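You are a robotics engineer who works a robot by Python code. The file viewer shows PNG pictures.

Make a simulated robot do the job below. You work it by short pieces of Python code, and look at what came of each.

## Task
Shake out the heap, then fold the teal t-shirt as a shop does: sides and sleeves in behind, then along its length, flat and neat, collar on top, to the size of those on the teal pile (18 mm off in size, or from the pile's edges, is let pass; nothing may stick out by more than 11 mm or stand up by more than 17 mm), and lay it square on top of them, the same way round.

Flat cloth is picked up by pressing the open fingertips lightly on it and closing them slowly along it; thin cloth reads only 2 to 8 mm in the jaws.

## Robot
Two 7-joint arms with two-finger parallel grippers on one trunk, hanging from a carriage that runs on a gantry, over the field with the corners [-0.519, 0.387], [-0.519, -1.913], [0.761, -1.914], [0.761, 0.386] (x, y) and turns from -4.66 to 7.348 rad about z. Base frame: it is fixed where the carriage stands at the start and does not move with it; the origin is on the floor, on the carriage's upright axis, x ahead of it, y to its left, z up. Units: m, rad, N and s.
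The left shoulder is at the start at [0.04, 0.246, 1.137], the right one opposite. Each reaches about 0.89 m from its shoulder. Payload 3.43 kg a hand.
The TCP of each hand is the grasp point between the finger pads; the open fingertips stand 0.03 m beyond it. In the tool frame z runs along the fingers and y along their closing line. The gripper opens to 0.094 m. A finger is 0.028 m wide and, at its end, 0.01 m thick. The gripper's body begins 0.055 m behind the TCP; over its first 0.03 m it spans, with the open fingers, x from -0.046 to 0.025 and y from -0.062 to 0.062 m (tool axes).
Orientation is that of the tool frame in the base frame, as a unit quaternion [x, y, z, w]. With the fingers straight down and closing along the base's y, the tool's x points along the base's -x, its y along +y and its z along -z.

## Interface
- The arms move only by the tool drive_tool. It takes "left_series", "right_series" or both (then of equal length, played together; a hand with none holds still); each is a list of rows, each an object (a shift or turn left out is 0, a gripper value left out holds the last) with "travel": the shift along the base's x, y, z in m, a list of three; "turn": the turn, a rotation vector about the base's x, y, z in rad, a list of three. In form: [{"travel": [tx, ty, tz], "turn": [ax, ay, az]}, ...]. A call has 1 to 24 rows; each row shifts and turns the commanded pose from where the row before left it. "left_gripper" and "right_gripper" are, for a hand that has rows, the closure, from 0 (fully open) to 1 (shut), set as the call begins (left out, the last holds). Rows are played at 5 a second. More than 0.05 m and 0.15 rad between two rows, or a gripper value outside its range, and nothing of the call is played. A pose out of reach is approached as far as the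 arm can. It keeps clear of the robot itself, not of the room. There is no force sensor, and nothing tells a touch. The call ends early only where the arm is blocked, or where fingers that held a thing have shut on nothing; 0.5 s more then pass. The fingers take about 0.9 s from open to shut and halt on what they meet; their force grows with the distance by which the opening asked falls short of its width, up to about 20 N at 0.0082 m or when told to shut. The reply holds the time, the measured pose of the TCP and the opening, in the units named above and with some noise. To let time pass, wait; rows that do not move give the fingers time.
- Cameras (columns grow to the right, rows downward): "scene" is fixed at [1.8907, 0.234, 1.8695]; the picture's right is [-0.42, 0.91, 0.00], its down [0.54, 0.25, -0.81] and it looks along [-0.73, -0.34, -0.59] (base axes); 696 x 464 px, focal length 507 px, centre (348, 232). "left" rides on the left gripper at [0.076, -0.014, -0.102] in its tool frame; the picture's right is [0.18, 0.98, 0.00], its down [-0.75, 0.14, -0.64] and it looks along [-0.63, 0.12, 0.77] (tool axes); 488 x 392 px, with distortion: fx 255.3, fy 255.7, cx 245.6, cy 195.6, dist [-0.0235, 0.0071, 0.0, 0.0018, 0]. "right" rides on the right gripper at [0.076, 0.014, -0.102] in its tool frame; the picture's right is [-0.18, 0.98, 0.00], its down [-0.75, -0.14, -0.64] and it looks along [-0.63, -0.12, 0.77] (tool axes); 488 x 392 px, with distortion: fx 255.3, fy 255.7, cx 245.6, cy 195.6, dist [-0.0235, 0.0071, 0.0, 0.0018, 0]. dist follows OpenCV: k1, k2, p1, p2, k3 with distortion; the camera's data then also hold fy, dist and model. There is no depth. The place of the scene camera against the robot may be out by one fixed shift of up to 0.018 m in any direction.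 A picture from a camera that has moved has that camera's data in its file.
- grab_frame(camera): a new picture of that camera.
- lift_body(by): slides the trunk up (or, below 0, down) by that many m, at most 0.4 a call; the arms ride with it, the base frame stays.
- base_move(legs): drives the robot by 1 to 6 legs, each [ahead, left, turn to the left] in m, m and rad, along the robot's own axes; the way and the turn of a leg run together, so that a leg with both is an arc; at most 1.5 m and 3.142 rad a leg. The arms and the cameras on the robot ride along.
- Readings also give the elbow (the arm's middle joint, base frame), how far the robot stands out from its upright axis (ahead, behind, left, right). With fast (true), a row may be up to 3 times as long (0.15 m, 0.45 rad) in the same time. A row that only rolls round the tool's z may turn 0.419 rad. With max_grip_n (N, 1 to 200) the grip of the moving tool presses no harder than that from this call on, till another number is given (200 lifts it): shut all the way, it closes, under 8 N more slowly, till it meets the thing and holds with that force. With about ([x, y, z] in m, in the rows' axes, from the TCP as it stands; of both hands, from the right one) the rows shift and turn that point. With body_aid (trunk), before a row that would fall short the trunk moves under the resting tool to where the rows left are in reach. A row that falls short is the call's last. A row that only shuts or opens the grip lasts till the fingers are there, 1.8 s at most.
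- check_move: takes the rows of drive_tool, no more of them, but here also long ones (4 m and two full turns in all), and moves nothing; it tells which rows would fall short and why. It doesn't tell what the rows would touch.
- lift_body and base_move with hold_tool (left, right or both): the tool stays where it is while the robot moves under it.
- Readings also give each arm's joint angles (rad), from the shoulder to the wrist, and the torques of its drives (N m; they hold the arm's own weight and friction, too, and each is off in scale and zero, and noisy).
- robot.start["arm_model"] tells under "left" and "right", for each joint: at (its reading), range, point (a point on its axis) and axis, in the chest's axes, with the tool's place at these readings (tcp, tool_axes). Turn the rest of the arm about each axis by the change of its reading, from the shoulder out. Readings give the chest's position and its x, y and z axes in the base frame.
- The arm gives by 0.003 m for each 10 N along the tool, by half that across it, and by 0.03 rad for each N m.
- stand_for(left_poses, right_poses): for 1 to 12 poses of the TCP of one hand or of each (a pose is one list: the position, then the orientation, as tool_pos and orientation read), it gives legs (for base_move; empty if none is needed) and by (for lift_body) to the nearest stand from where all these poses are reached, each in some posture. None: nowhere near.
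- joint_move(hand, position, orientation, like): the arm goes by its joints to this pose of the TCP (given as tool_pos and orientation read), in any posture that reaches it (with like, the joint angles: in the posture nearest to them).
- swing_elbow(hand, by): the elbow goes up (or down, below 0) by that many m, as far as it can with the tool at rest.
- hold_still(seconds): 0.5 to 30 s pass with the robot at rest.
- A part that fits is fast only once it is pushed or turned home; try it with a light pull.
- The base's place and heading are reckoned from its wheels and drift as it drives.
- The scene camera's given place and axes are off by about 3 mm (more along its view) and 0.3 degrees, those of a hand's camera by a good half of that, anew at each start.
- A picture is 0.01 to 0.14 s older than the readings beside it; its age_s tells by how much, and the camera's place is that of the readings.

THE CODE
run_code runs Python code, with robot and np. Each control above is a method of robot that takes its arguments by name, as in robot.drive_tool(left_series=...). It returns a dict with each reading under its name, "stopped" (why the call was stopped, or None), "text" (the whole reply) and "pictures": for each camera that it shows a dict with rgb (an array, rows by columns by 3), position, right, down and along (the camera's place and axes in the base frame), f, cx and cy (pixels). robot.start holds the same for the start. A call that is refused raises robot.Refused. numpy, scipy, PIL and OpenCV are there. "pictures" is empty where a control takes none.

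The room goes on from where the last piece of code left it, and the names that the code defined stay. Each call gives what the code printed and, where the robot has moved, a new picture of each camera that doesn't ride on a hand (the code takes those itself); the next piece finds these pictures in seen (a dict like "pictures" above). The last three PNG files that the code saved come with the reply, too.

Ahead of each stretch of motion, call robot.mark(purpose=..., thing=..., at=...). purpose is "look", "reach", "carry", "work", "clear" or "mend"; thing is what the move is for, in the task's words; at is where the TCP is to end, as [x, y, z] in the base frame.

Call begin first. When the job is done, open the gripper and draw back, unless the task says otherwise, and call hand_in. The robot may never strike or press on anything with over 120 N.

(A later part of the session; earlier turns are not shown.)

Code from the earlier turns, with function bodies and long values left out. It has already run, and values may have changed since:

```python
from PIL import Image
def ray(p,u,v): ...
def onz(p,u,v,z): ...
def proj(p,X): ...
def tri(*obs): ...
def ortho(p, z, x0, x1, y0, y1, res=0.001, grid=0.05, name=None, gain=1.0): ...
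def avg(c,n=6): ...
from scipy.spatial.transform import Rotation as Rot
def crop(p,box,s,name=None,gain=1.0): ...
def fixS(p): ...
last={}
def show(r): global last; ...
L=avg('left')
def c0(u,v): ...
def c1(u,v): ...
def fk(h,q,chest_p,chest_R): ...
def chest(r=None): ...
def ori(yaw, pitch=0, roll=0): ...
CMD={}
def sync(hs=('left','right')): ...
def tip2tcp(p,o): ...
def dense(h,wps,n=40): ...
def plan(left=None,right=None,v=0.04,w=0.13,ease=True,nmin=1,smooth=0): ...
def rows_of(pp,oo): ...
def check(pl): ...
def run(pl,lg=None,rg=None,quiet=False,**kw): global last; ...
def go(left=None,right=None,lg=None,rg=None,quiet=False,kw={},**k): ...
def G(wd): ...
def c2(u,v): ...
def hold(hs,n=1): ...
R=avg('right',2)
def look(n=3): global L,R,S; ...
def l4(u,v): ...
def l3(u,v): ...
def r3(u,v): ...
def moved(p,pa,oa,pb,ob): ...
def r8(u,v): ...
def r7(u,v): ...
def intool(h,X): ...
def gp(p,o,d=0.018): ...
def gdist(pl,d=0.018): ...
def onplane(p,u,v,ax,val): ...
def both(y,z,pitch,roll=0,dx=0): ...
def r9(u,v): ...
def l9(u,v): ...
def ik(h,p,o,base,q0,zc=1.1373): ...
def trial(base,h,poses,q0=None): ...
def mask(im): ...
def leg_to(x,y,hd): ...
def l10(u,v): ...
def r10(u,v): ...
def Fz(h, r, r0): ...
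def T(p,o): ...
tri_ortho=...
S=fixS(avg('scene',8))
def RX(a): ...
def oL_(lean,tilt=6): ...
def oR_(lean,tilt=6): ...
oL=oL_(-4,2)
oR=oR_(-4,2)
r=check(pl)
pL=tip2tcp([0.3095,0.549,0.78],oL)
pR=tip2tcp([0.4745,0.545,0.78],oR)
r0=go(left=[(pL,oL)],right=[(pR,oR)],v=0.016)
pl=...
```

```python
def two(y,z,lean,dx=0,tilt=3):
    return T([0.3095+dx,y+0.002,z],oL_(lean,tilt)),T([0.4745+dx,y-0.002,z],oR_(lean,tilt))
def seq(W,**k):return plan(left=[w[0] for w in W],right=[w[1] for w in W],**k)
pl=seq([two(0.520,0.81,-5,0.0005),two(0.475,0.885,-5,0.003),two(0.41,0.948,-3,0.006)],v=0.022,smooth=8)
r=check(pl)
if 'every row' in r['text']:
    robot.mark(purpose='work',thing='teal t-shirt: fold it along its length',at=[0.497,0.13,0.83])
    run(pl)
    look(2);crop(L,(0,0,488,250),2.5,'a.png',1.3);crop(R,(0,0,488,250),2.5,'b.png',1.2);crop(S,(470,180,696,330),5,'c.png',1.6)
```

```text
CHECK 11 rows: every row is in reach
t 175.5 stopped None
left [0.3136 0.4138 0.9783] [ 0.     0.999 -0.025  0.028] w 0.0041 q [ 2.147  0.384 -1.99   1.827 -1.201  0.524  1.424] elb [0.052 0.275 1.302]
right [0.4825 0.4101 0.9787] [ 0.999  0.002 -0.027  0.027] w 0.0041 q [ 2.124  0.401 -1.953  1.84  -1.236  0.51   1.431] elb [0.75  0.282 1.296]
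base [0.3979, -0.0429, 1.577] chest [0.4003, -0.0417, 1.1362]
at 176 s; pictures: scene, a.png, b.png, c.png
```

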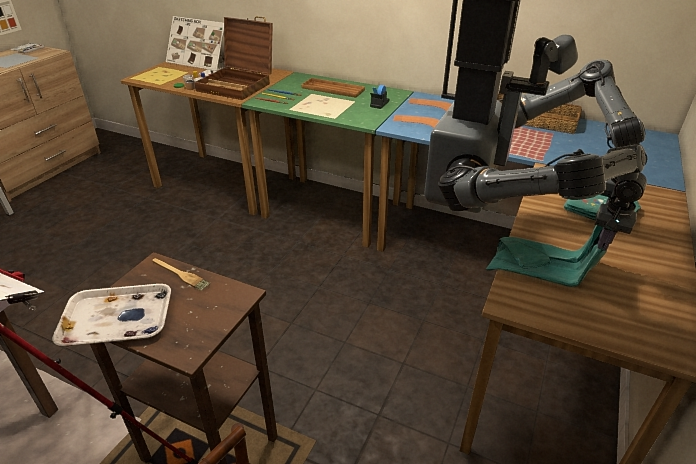

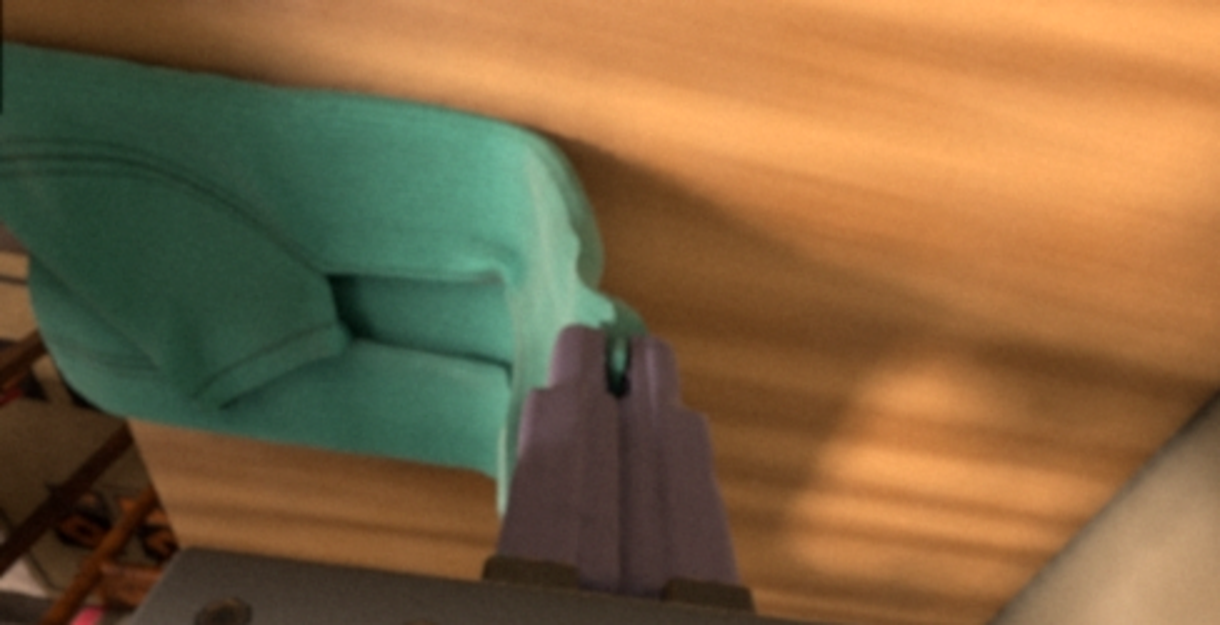

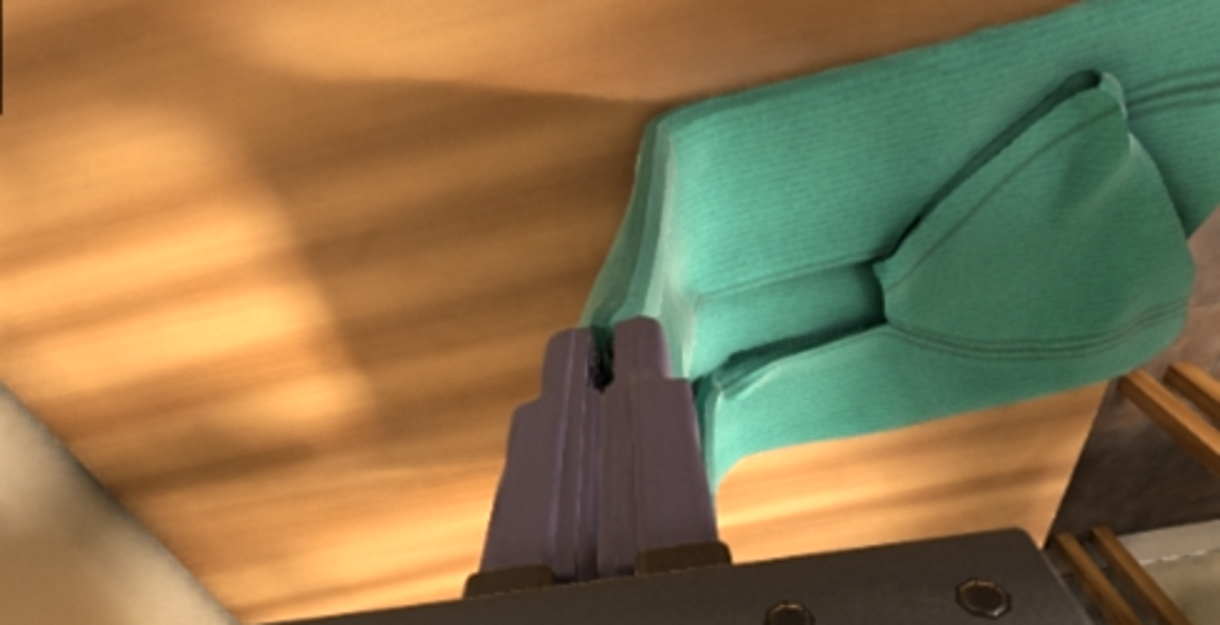

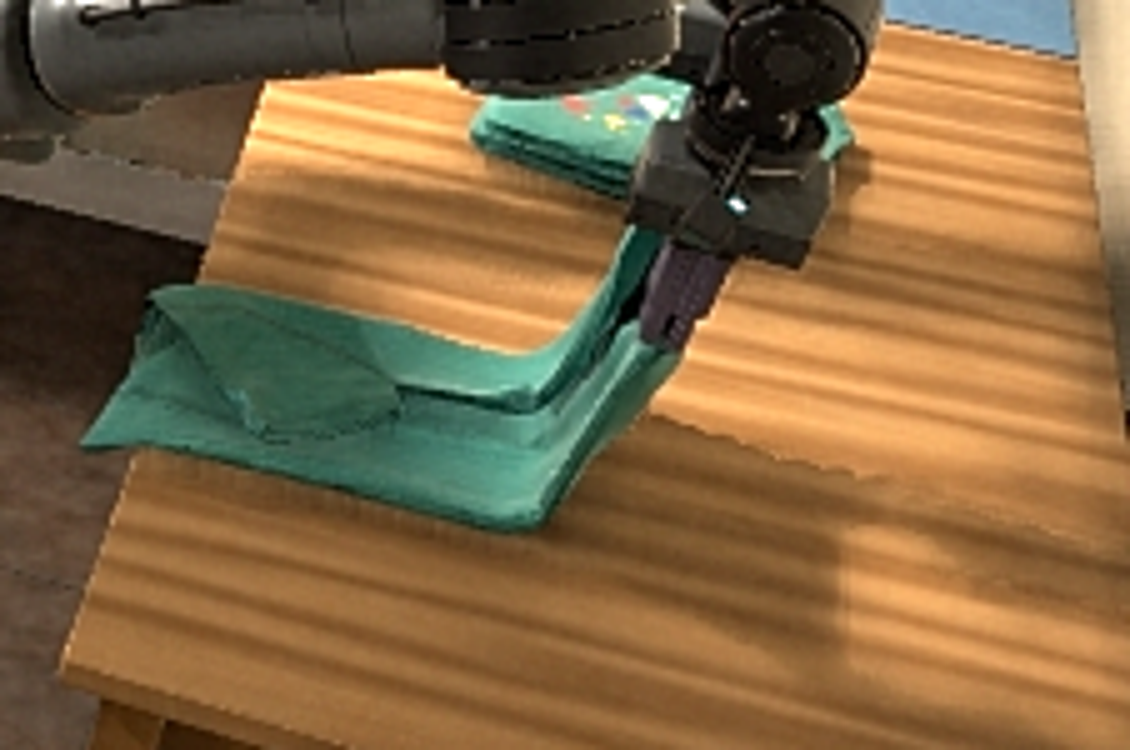

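```python
r=robot.base_move(legs=[leg_to(0.408,-0.203,90)]);show(r);sync()
pl=seq([two(0.20,0.895,12,0.017),two(0.165,0.845,26,0.02),two(0.148,0.815,33,0.021)],v=0.02,smooth=8)
r=check(pl)
if 'every row' in r['text']:
    run(pl)
    look(4);crop(L,(0,0,488,250),2.5,'a.png',1.3);crop(R,(0,0,488,250),2.5,'b.png',1.2);tri_ortho(0.26,0.56,0.05,0.42,res=0.0006,z=0.795)
```

```text
t 177.5 stopped None
left [0.3273 0.2546 0.9777] [ 0.003  0.999 -0.025  0.028] w 0.0041 q [ 2.145  0.384 -1.99   1.826 -1.201  0.524  1.424] elb [0.064 0.119 1.302]
right [0.4961 0.2498 0.9781] [ 0.999 -0.002 -0.027  0.027] w 0.0041 q [ 2.124  0.4   -1.955  1.84  -1.236  0.508  1.431] elb [0.7619 0.12   1.296 ]
base [0.4143, -0.2013, 1.57] chest [0.4106, -0.2016, 1.1362]
CHECK 11 rows: every row is in reach
t 180.2 stopped None
left [0.3286 0.1336 0.8402] [0.008 0.959 0.282 0.024] w 0.0041 q [ 1.983  0.033 -2.187  2.475 -1.25  -0.62   2.382] elb [0.179 0.157 1.256]
right [0.4975 0.1295 0.8406] [ 0.958  0.007 -0.026 -0.285] w 0.0039 q [ 1.984  0.026 -2.194  2.494 -1.262 -0.635  2.417] elb [0.64  0.156 1.256]
base [0.4144, -0.2018, 1.57] chest [0.4106, -0.2018, 1.1368]
at 180 s; pictures: scene, a.png, b.png, c.png
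```

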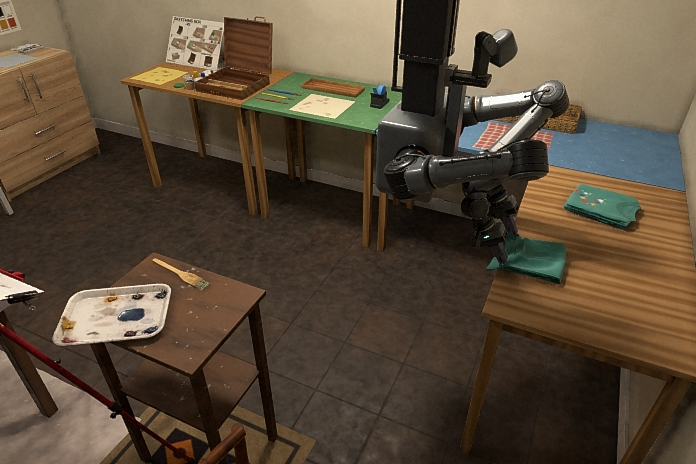

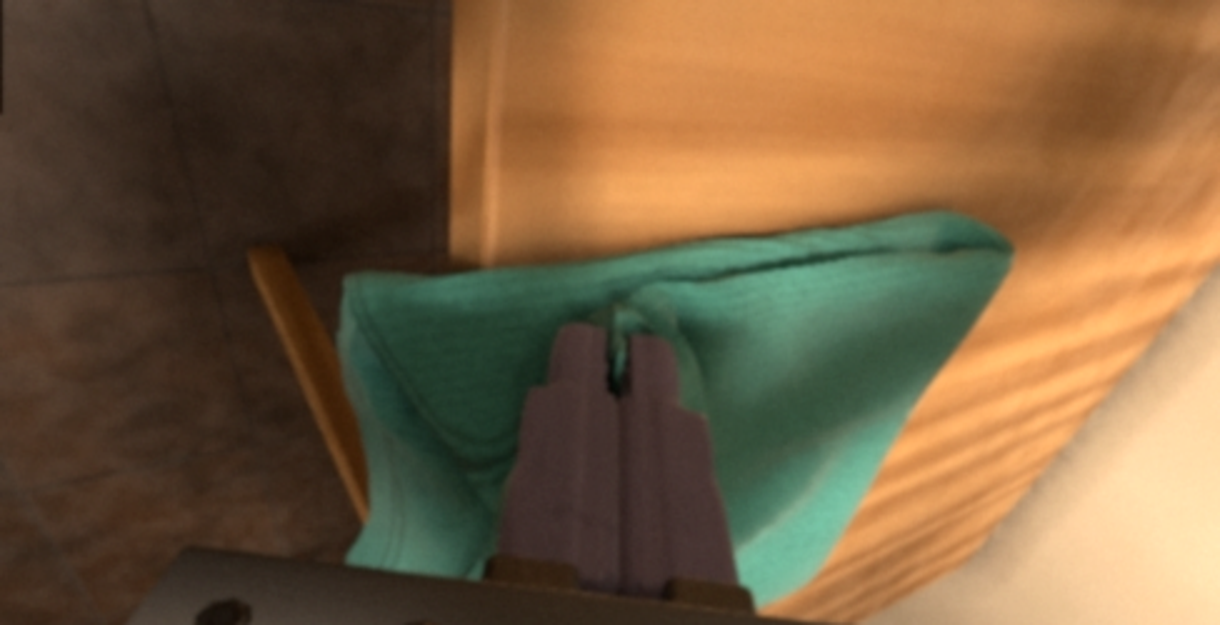

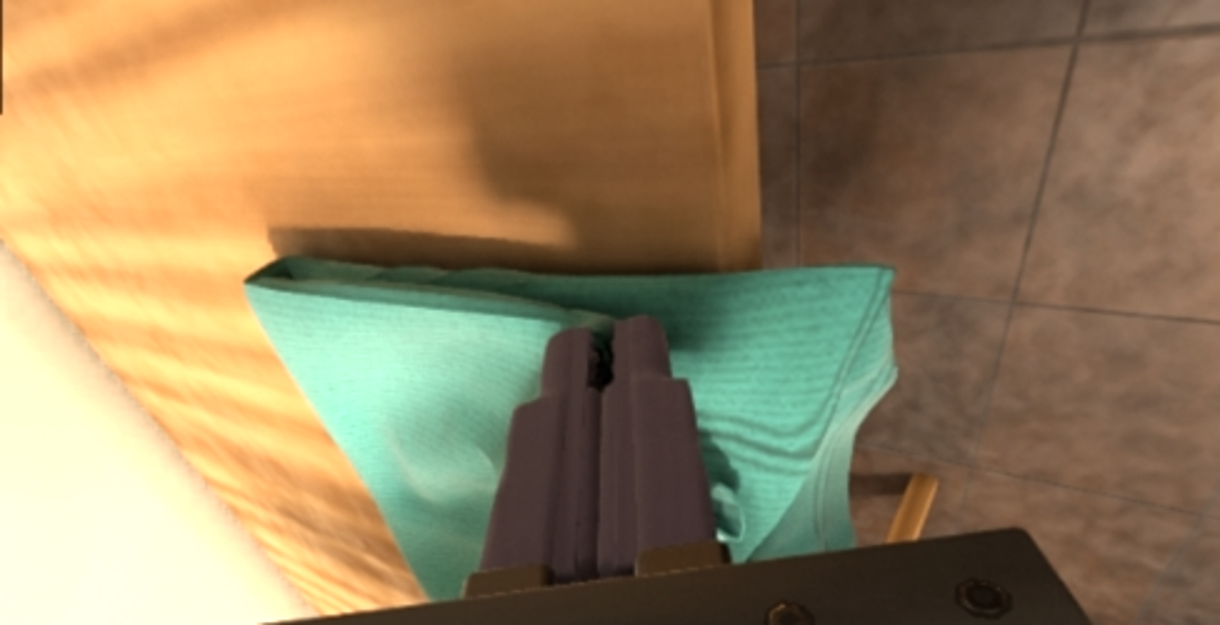

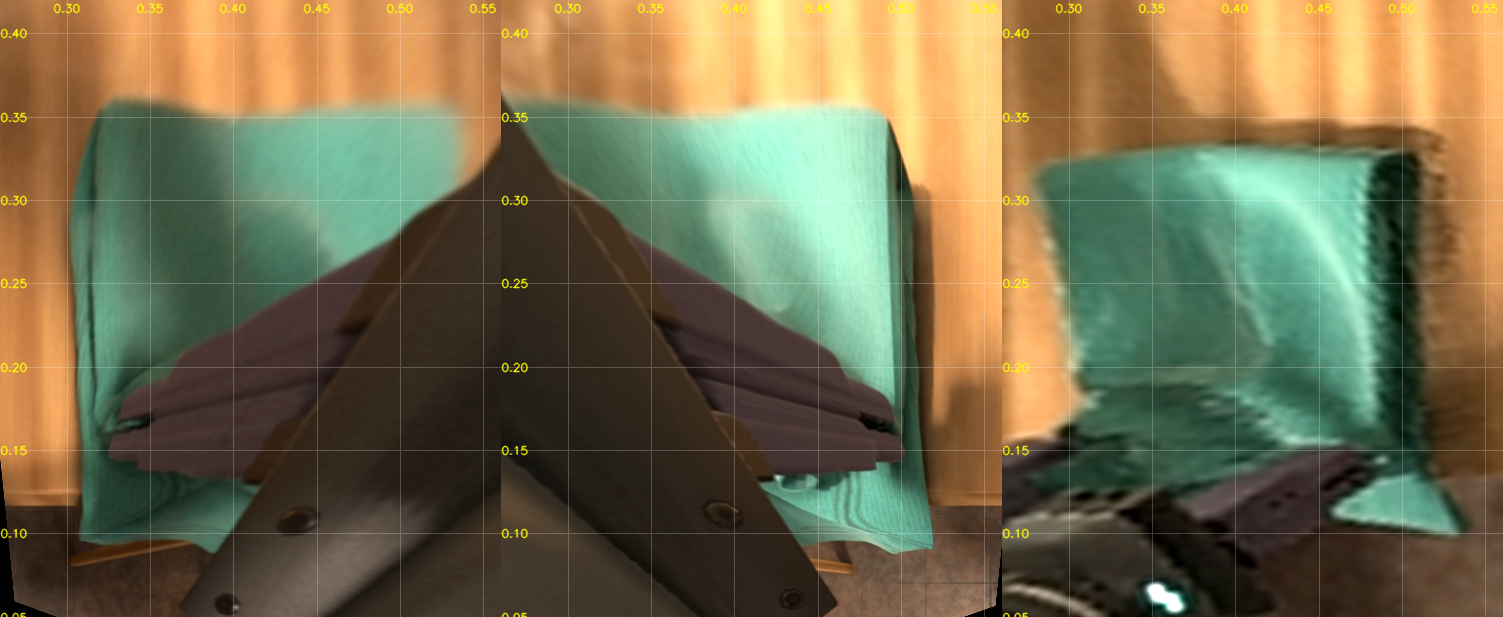

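```python
for yb in(-0.32,-0.40):
    B=(0.412,yb,90);print(yb)
    qL=trial(B,'left',[T([0.33,0.148,0.815],oL_(33,3)),T([0.33,0.124,0.80],oL_(55,3)),T([0.33,0.08,0.79],oL_(80,5)),T([0.33,0.13,0.77],oL_(100,5)),T([0.33,0.2,0.9],oL_(50,5)),T([0.33,0.3,1.04],oL_(0,5))])
    qR=trial(B,'right',[T([0.496,0.148,0.815],oR_(33,3)),T([0.496,0.124,0.80],oR_(55,3)),T([0.496,0.08,0.79],oR_(80,5)),T([0.496,0.13,0.77],oR_(100,5)),T([0.496,0.2,0.9],oR_(50,5)),T([0.496,0.3,1.04],oR_(0,5))])
crop(S,(478,225,578,295),11,'a.png',1.7)
```

```text
-0.32
left [0.3284 0.1317 0.8401] e0.000 [ 2.    0.25 -2.27  2.18 -0.95 -0.53  1.79] elb [0.1  0.03 1.26]
left [0.3284 0.0995 0.8172] e0.000 [ 1.87 -0.24 -2.48  2.24 -1.45 -0.97  2.71] elb [0.27 0.04 1.21]
left [0.3274 0.0506 0.7952] e0.079 [ 1.5   0.15 -2.55  2.22 -0.32 -1.99  1.25] elb [0.13 0.05 1.09]
left [0.3274 0.1006 0.7648] e0.438 [ 1.41  0.08 -2.55  1.9  -0.59 -1.99  1.51] elb [0.16 0.05 1.06]
left [0.3274 0.1771 0.9192] e0.000 [ 2.01  0.37 -2.12  2.21 -1.11 -0.76  1.75] elb [0.07 0.02 1.26]
left [0.3274 0.3    1.0699] e0.000 [ 2.28 -0.02 -2.51  1.08 -0.9   1.09  1.17] elb [ 0.19 -0.01  1.34]
right [0.4976 0.1317 0.8401] e0.000 [ 2.    0.26 -2.27  2.18 -0.94 -0.53  1.79] elb [0.72 0.03 1.26]
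right [0.4976 0.0995 0.8172] e0.000 [ 1.87 -0.24 -2.48  2.24 -1.45 -0.97  2.71] elb [0.56 0.04 1.21]
right [0.4986 0.0506 0.7952] e0.080 [ 1.5   0.16 -2.55  2.22 -0.34 -1.99  1.26] elb [0.69 0.05 1.09]
right [0.4986 0.1006 0.7648] e0.441 [ 1.41  0.09 -2.55  1.91 -0.6  -1.99  1.52] elb [0.67 0.05 1.06]
right [0.4986 0.1771 0.9192] e0.000 [ 2.01  0.38 -2.13  2.22 -1.1  -0.77  1.74] elb [0.76 0.02 1.26]
right [0.4986 0.3    1.0699] e0.000 [ 2.28 -0.02 -2.51  1.08 -0.91  1.09  1.17] elb [ 0.63 -0.01  1.34]
-0.4
left [0.3284 0.1317 0.8401] e0.000 [ 2.    0.25 -2.33  1.93 -0.79 -0.39  1.57] elb [ 0.1  -0.05  1.26]
left [0.3284 0.0995 0.8172] e0.000 [ 1.85  0.14 -2.38  2.06 -0.99 -1.02  1.88] elb [ 0.14 -0.03  1.21]
left [0.3274 0.0506 0.7952] e0.000 [ 1.45  0.26 -2.34  2.05 -0.84 -1.84  1.55] elb [ 0.1  -0.03  1.08]
left [0.3274 0.1006 0.7648] e0.068 [ 1.37  0.04 -2.55  1.65 -0.79 -1.99  1.75] elb [ 0.17 -0.03  1.05]
left [0.3274 0.1771 0.9192] e0.000 [ 1.93  0.44 -2.09  1.96 -0.91 -0.69  1.38] elb [ 0.05 -0.06  1.23]
left [0.3274 0.3    1.0699] e0.265 [ 2.05 -0.14 -2.55  0.59 -1.08  1.15  0.89] elb [ 0.23 -0.05  1.27]
right [0.4976 0.1317 0.8401] e0.000 [ 2.01  0.25 -2.34  1.94 -0.78 -0.39  1.57] elb [ 0.72 -0.05  1.26]
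right [0.4976 0.0995 0.8172] e0.000 [ 1.85  0.14 -2.38  2.07 -0.98 -1.03  1.88] elb [ 0.68 -0.03  1.21]
right [0.4986 0.0506 0.7952] e0.000 [ 1.46  0.26 -2.35  2.05 -0.83 -1.84  1.56] elb [ 0.72 -0.03  1.08]
right [0.4986 0.1006 0.7648] e0.072 [ 1.37  0.05 -2.55  1.65 -0.8  -1.99  1.75] elb [ 0.66 -0.03  1.05]
right [0.4986 0.1771 0.9192] e0.000 [ 1.93  0.44 -2.09  1.96 -0.91 -0.69  1.38] elb [ 0.78 -0.06  1.23]
right [0.4986 0.3    1.0699] e0.263 [ 2.05 -0.14 -2.55  0.59 -1.08  1.15  0.88] elb [ 0.59 -0.05  1.27]
at 180 s; pictures: a.png
```

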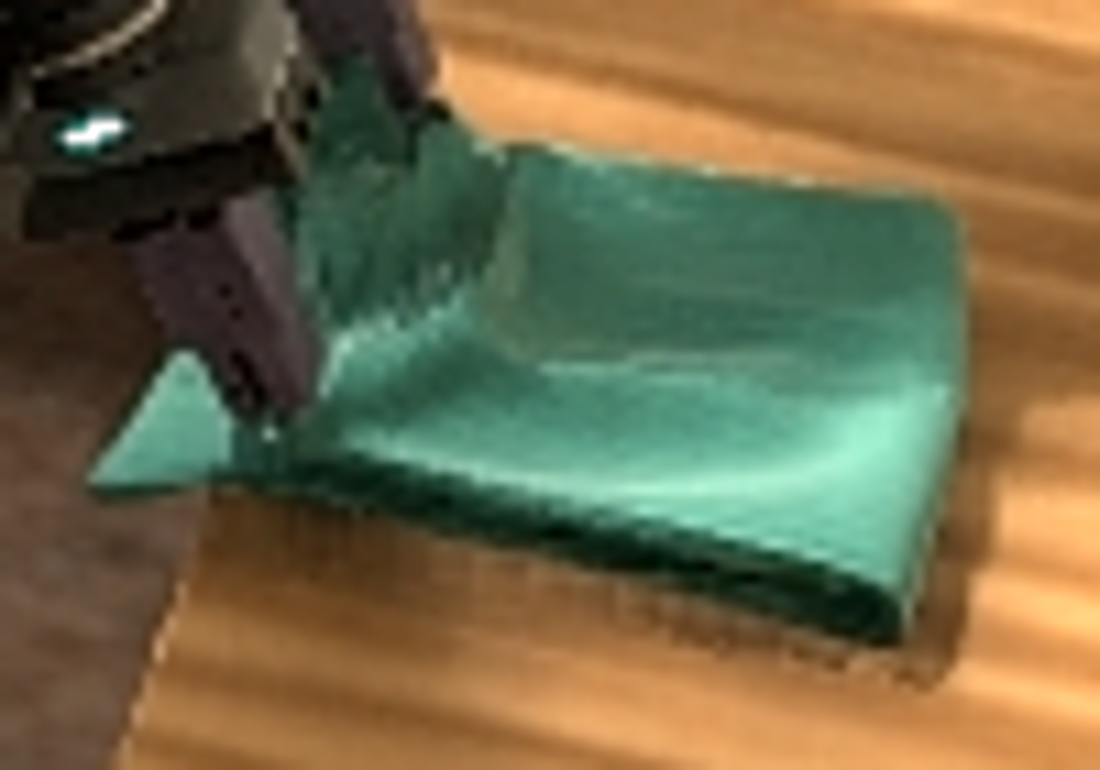

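```python
for uv in[(267,292),(153,253),(205,372)]:print('stool',[onz(S,*uv,z) for z in(0.6,0.8)])
r=robot.base_move(legs=[leg_to(0.4144,-0.226,90)]);show(r);sync()
pl=plan(left=[(CMD['left'][0]+[0.001,0,-0.010],None)],right=[(CMD['right'][0]+[0.001,0,-0.010],None)],nmin=2)
r=check(pl)
if 'every row' in r['text']:
    run(pl)
    look(4);crop(L,(0,0,488,250),2.5,'a.png',1.3);crop(R,(0,0,488,250),2.5,'b.png',1.2)
    Image.fromarray(np.hstack([np.array(crop(S,(478,225,578,295),9,None,1.7))[:617],ortho(S,0.795,0.26,0.56,0.05,0.42,res=0.0006,gain=1.7)[:617]])).save('c.png')
```

```text
stool [array([ 0.7645, -0.6223,  0.6   ]), array([ 0.9386, -0.4901,  0.8   ])]
stool [array([ 0.7639, -1.1634,  0.6   ]), array([ 0.938 , -0.9469,  0.8   ])]
stool [array([ 1.1535, -0.6024,  0.6   ]), array([ 1.2669, -0.4733,  0.8   ])]
t 181.5 stopped None
left [0.3289 0.1099 0.8404] [0.009 0.959 0.281 0.025] w 0.0041 q [ 1.983  0.037 -2.185  2.473 -1.248 -0.618  2.377] elb [0.178 0.132 1.256]
right [0.497  0.1056 0.8404] [ 0.958  0.007 -0.025 -0.284] w 0.0039 q [ 1.983  0.026 -2.192  2.492 -1.262 -0.634  2.416] elb [0.64  0.132 1.256]
base [0.4114, -0.2263, 1.57] chest [0.4105, -0.2258, 1.1367]
CHECK 2 rows: every row is in reach
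t 182.7 stopped None
left [0.3298 0.1095 0.8305] [0.009 0.959 0.281 0.025] w 0.0041 q [ 1.955  0.023 -2.206  2.454 -1.244 -0.644  2.377] elb [0.182 0.135 1.247]
right [0.4982 0.1052 0.8302] [ 0.958  0.007 -0.025 -0.284] w 0.0039 q [ 1.955  0.017 -2.218  2.477 -1.258 -0.667  2.41 ] elb [0.638 0.135 1.246]
base [0.4115, -0.2265, 1.57] chest [0.4105, -0.2262, 1.1367]
at 183 s; pictures: scene, a.png, b.png, c.png
```

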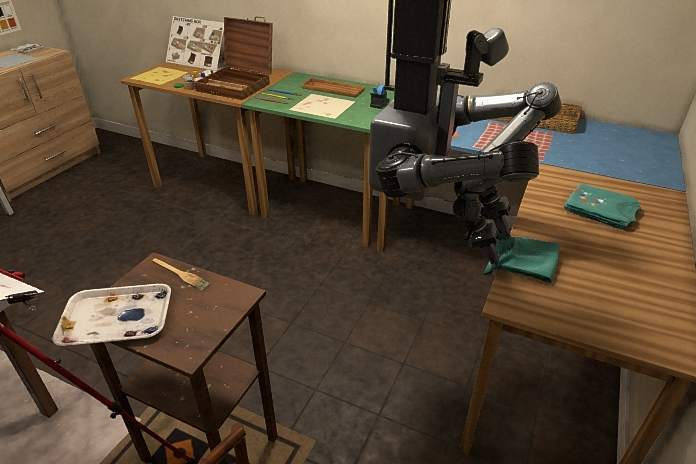

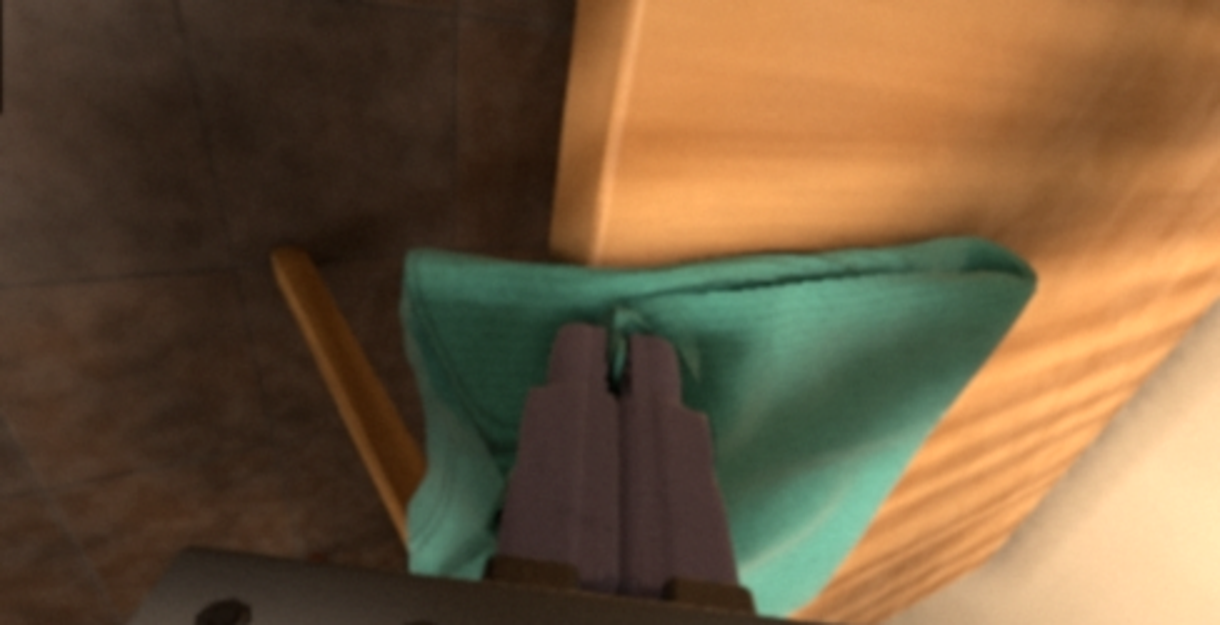

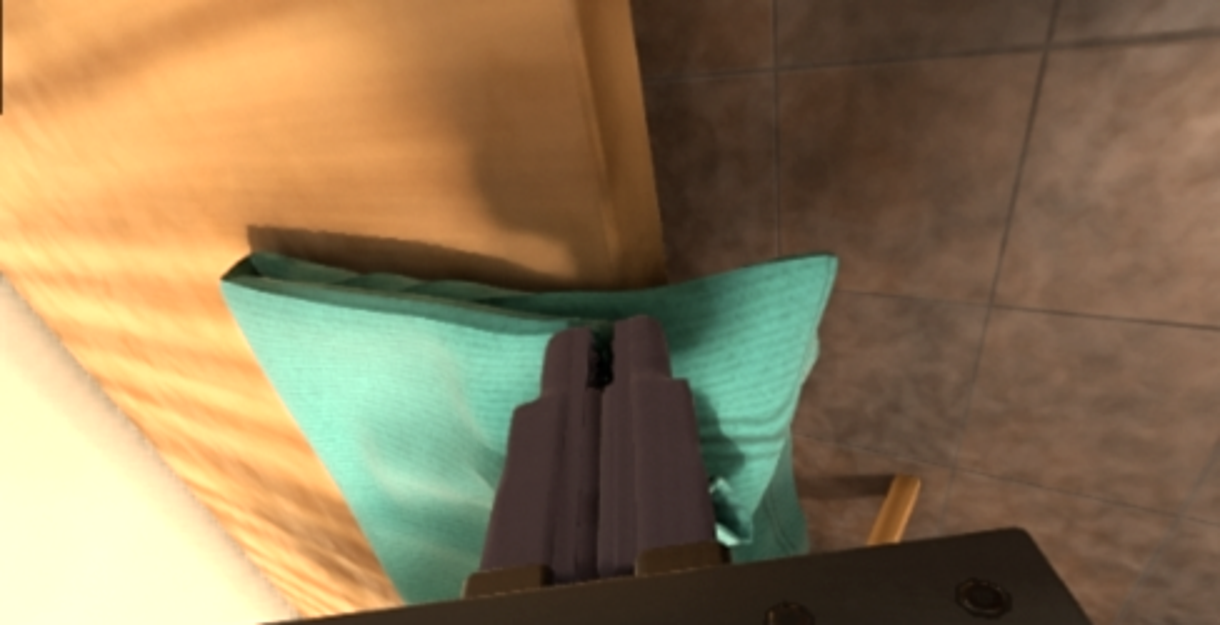

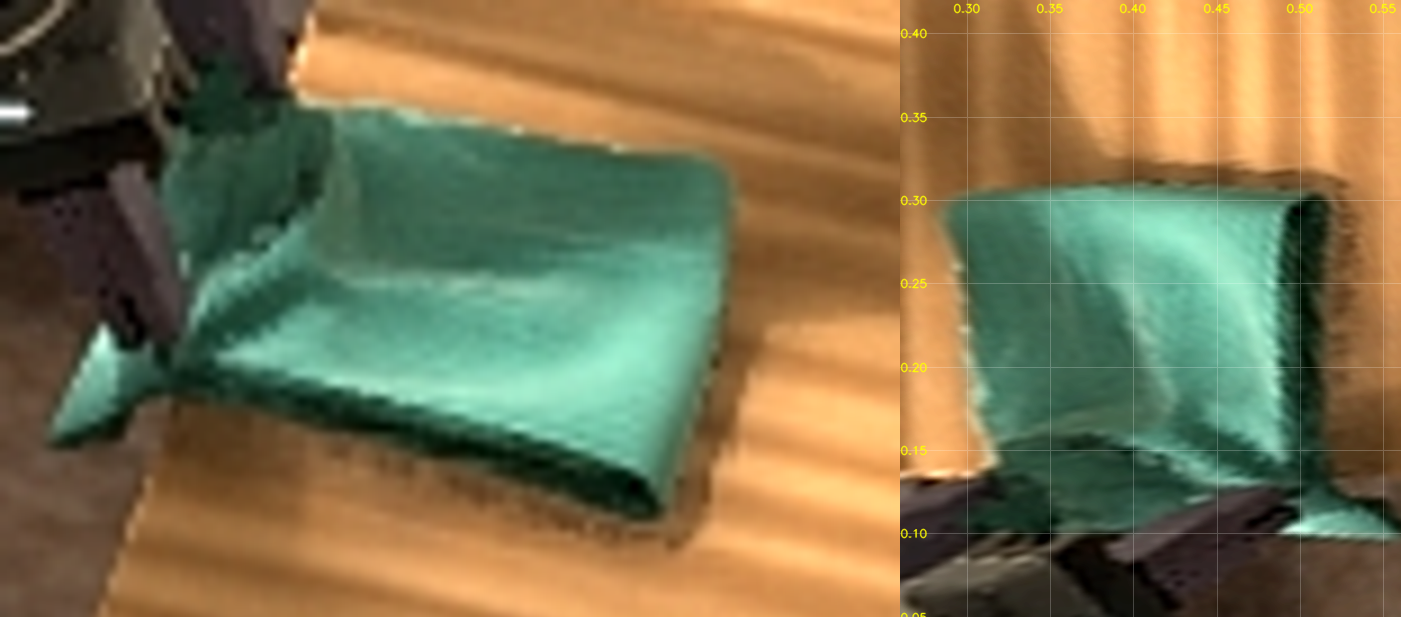

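```python
S16,L16,R16=S,L,R
print('R shoulder',tri((R,836/2.5,256/2.5),(S,478+50/9-0.45,225+440/9-0.45)))
print('R fold corner',tri((R,222/2.5,278/2.5),(S,478+655/9-0.45,225+480/9-0.45)), tri((R,255/2.5,253/2.5),(S,478+655/9-0.45,225+516/9-0.45)))
print('L fold corner',tri((L,1036/2.5,280/2.5),(S,478+725/9-0.45,225+168/9-0.45)))
print('L shoulder',[onplane(L,412/2.5,252/2.5,0,x) for x in(0.312,0.318)])
print('edge',onz(L,640/2.5,5/2.5,0.781),onz(L,598/2.5,255/2.5,0.781),onz(R,580/2.5,5/2.5,0.781),onz(R,618/2.5,280/2.5,0.781))
crop(L,(140,80,330,250),5.5,'a.png',1.5);crop(R,(180,80,370,250),5.5,'b.png',1.3)
```

```text
R shoulder (array([0.5006, 0.091 , 0.7435]), [0.0011, 0.0011])
R fold corner (array([0.5044, 0.2986, 0.8026]), [0.0016, 0.0016]) (array([0.505 , 0.3019, 0.7859]), [0.0028, 0.0028])
L fold corner (array([0.3173, 0.2984, 0.8124]), [0.0013, 0.0013])
L shoulder [array([0.312 , 0.0899, 0.7712]), array([0.318 , 0.0941, 0.7586])]
edge [0.2616 0.1318 0.781 ] [0.3114 0.1321 0.781 ] [0.5661 0.1292 0.781 ] [0.5093 0.1327 0.781 ]
at 183 s; pictures: a.png, b.png
```

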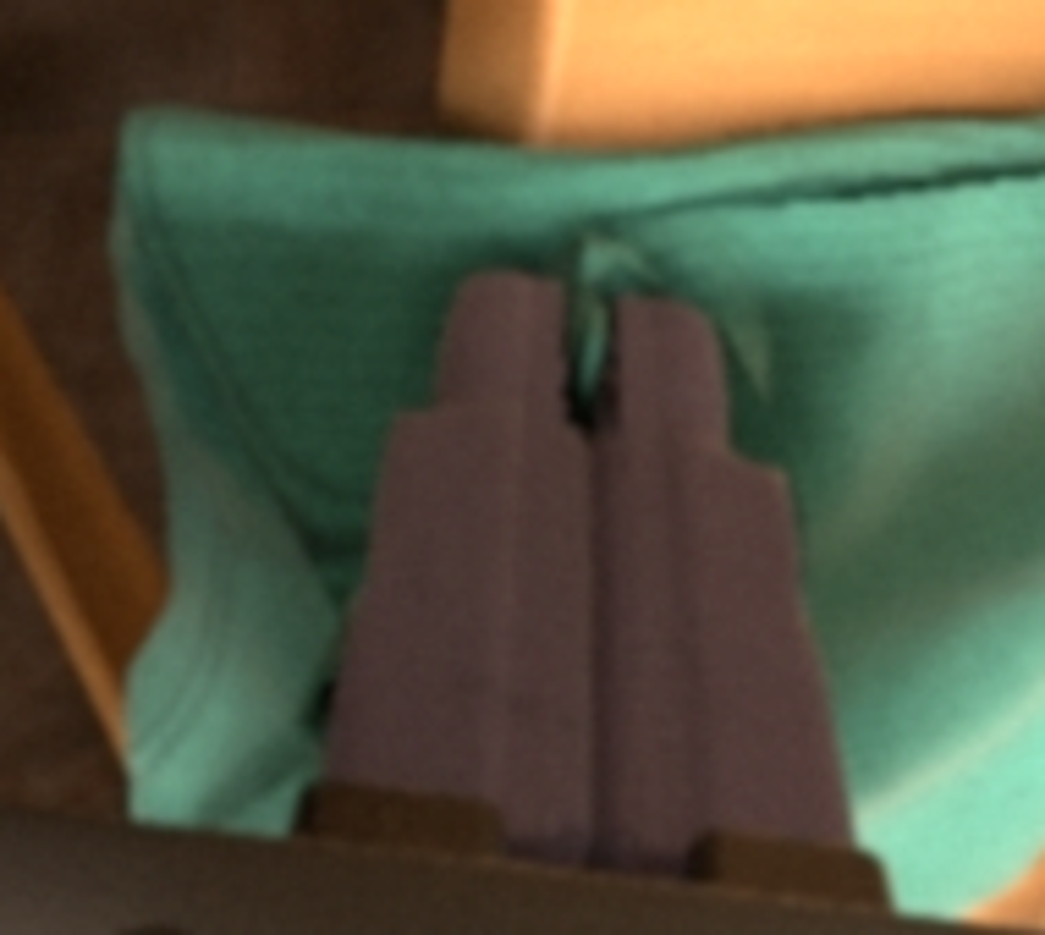

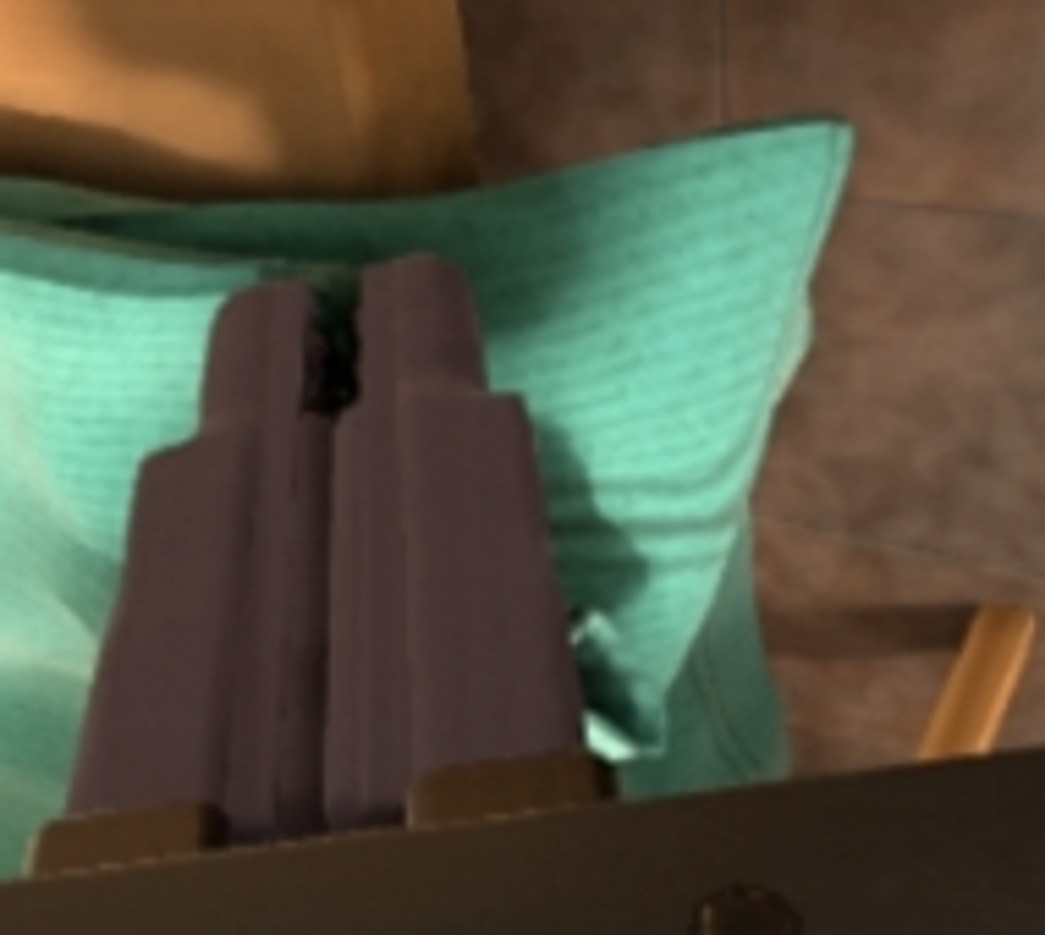

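```python
robot.mark(purpose='clear',thing='hem of the teal t-shirt',at=[0.498,-0.07,0.83])
run(hold(['left','right']),lg=G(0.026),rg=G(0.026),quiet=True)
look(2);crop(L,(140,80,330,250),5,'a.png',1.5);crop(R,(180,80,370,250),5,'b.png',1.3);crop(S,(478,225,578,295),10,'c.png',1.7)
def trial2(base,zc,h,poses,q0=None):
    q=np.array(last[h+'_joint angles']) if q0 is None else q0
    for p,o in poses:
        q,e,pts=ik(h,np.array(p),o,base,q,zc);print(h,np.array(p),'e%.3f'%e,q.round(2),'elb',pts[3].round(2))
    return q
for yb,zc in((-0.42,1.0),(-0.42,0.92)):
    print(yb,zc)
    trial2((0.412,yb,90),zc,'left',[T([0.33,0.0,0.8],oL_(55,3)),T([0.33,0.04,0.76],oL_(80,5)),T([0.33,0.12,0.76],oL_(100,5)),T([0.33,0.12,0.76],oL_(115,5)),T([0.33,0.14,0.85],oL_(70,5)),T([0.33,0.18,0.92],oL_(40,5))])
```

```text
-0.42 1.0
left [ 0.3284 -0.0245  0.8172] e0.112 [ 2.25 -0.06 -2.13  2.49 -1.45 -0.61  2.59] elb [ 0.21 -0.11  1.2 ]
left [0.3274 0.0106 0.7652] e0.513 [ 2.16 -0.38 -2.54  2.35 -1.45 -1.    2.9 ] elb [ 0.31 -0.11  1.15]
left [0.3274 0.0906 0.7548] e0.000 [ 1.63  0.22 -2.39  1.99 -0.81 -1.99  1.57] elb [ 0.11 -0.04  1.  ]
left [0.3274 0.0929 0.7474] e0.387 [ 1.69  0.08 -2.55  1.89 -0.6  -1.99  1.52] elb [ 0.16 -0.04  1.01]
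left [0.3274 0.1119 0.8602] e0.000 [ 2.12  0.29 -2.17  2.22 -1.22 -1.01  1.91] elb [ 0.09 -0.09  1.16]
left [0.3274 0.1608 0.9429] e0.000 [ 2.22  0.45 -1.91  1.84 -1.14 -0.12  1.36] elb [ 0.04 -0.12  1.18]
-0.42 0.92
left [ 0.3284 -0.0245  0.8172] e0.189 [ 2.38  0.18 -1.89  2.49 -1.45 -0.35  2.3 ] elb [ 0.13 -0.14  1.16]
left [0.3274 0.0106 0.7652] e0.319 [ 2.43 -0.38 -2.4   2.48 -1.45 -0.85  2.95] elb [ 0.31 -0.16  1.14]
left [0.3274 0.0906 0.7548] e0.000 [ 1.69  0.39 -2.15  2.16 -0.98 -1.94  1.48] elb [ 0.06 -0.06  0.94]
left [0.3274 0.0929 0.7474] e0.253 [ 1.9   0.12 -2.55  2.07 -0.48 -1.99  1.39] elb [ 0.14 -0.05  1.  ]
left [0.3274 0.1119 0.8602] e0.000 [ 2.42  0.29 -2.2   2.26 -1.09 -0.77  1.86] elb [ 0.09 -0.15  1.16]
left [0.3274 0.1608 0.9429] e0.000 [ 2.46  0.39 -2.04  1.76 -1.06  0.12  1.36] elb [ 0.06 -0.17  1.16]
at 184 s; pictures: scene, a.png, b.png, c.png
```

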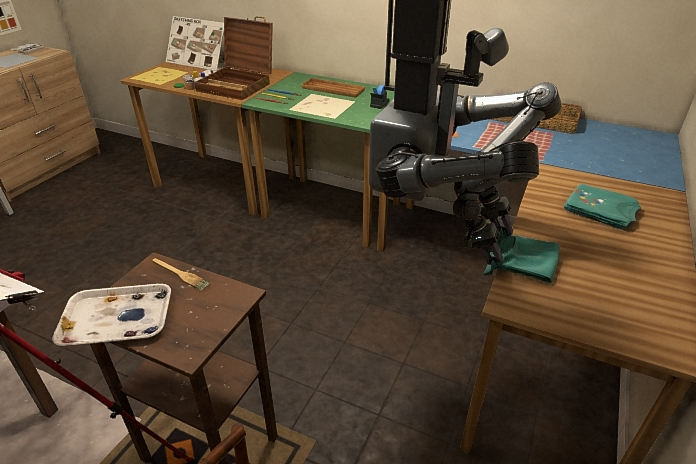

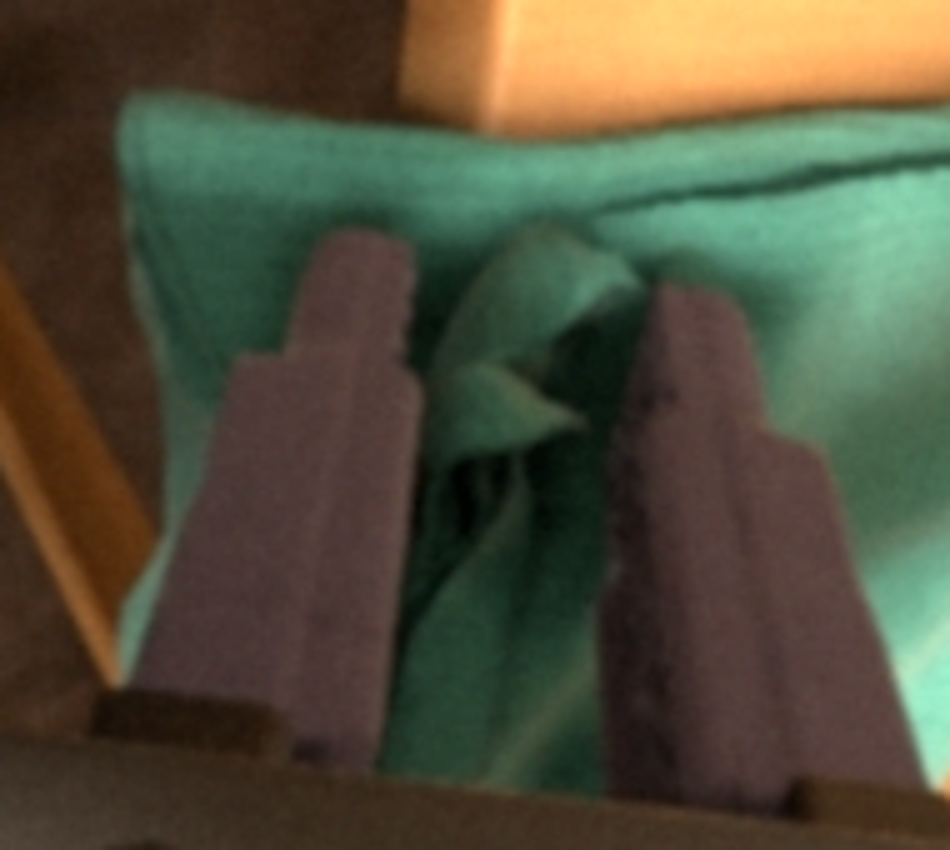

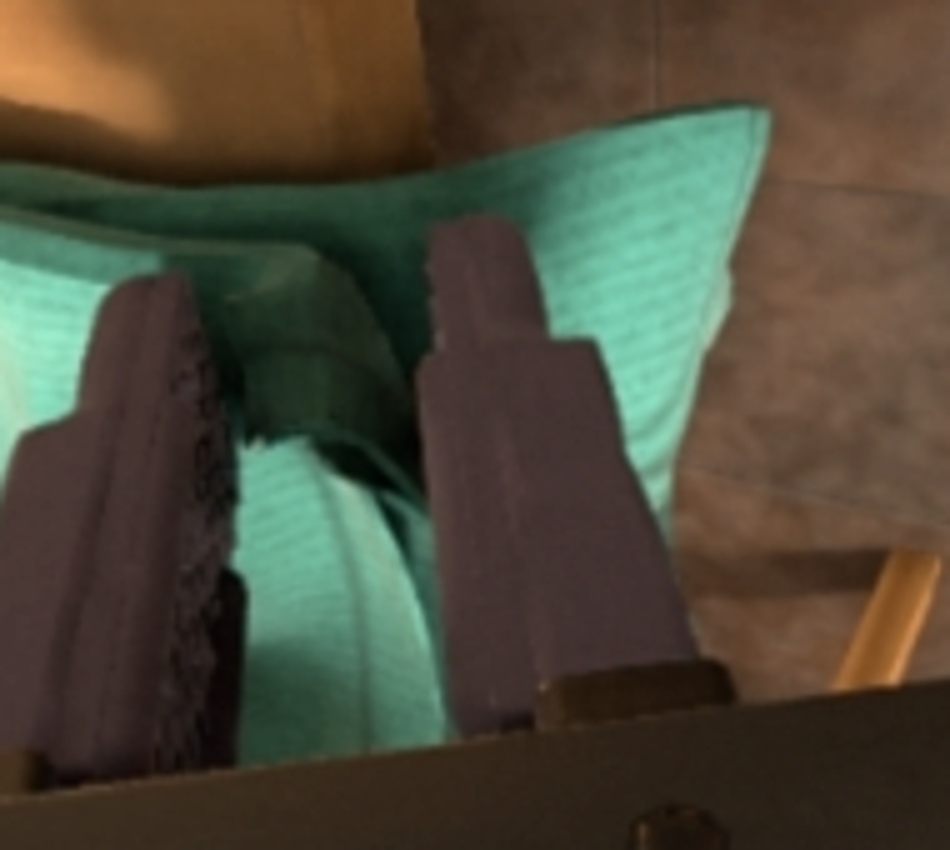

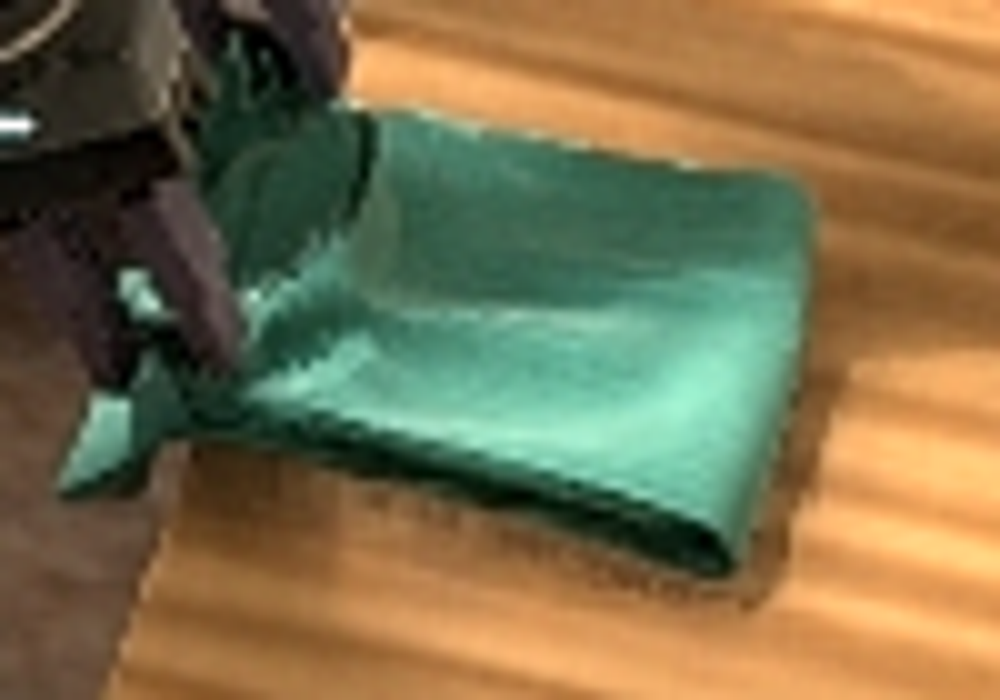

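```python
r=robot.base_move(legs=[leg_to(0.4115,-0.285,90)]);show(r);sync()
look(3);crop(L,(100,40,440,250),3.5,'a.png',1.5);crop(R,(60,40,400,250),3.5,'b.png',1.3);crop(S,(470,225,570,295),10,'c.png',1.7)
```

```text
t 189.0 stopped None
left [0.3297 0.0517 0.8306] [0.009 0.959 0.281 0.025] w 0.026 q [ 1.955  0.023 -2.206  2.456 -1.246 -0.644  2.377] elb [0.182 0.077 1.247]
right [0.4982 0.0475 0.8304] [ 0.958  0.007 -0.025 -0.284] w 0.0258 q [ 1.955  0.017 -2.218  2.477 -1.258 -0.665  2.41 ] elb [0.638 0.077 1.246]
base [0.4117, -0.2815, 1.568] chest [0.4105, -0.2839, 1.1367]
at 189 s; pictures: scene, a.png, b.png, c.png
```

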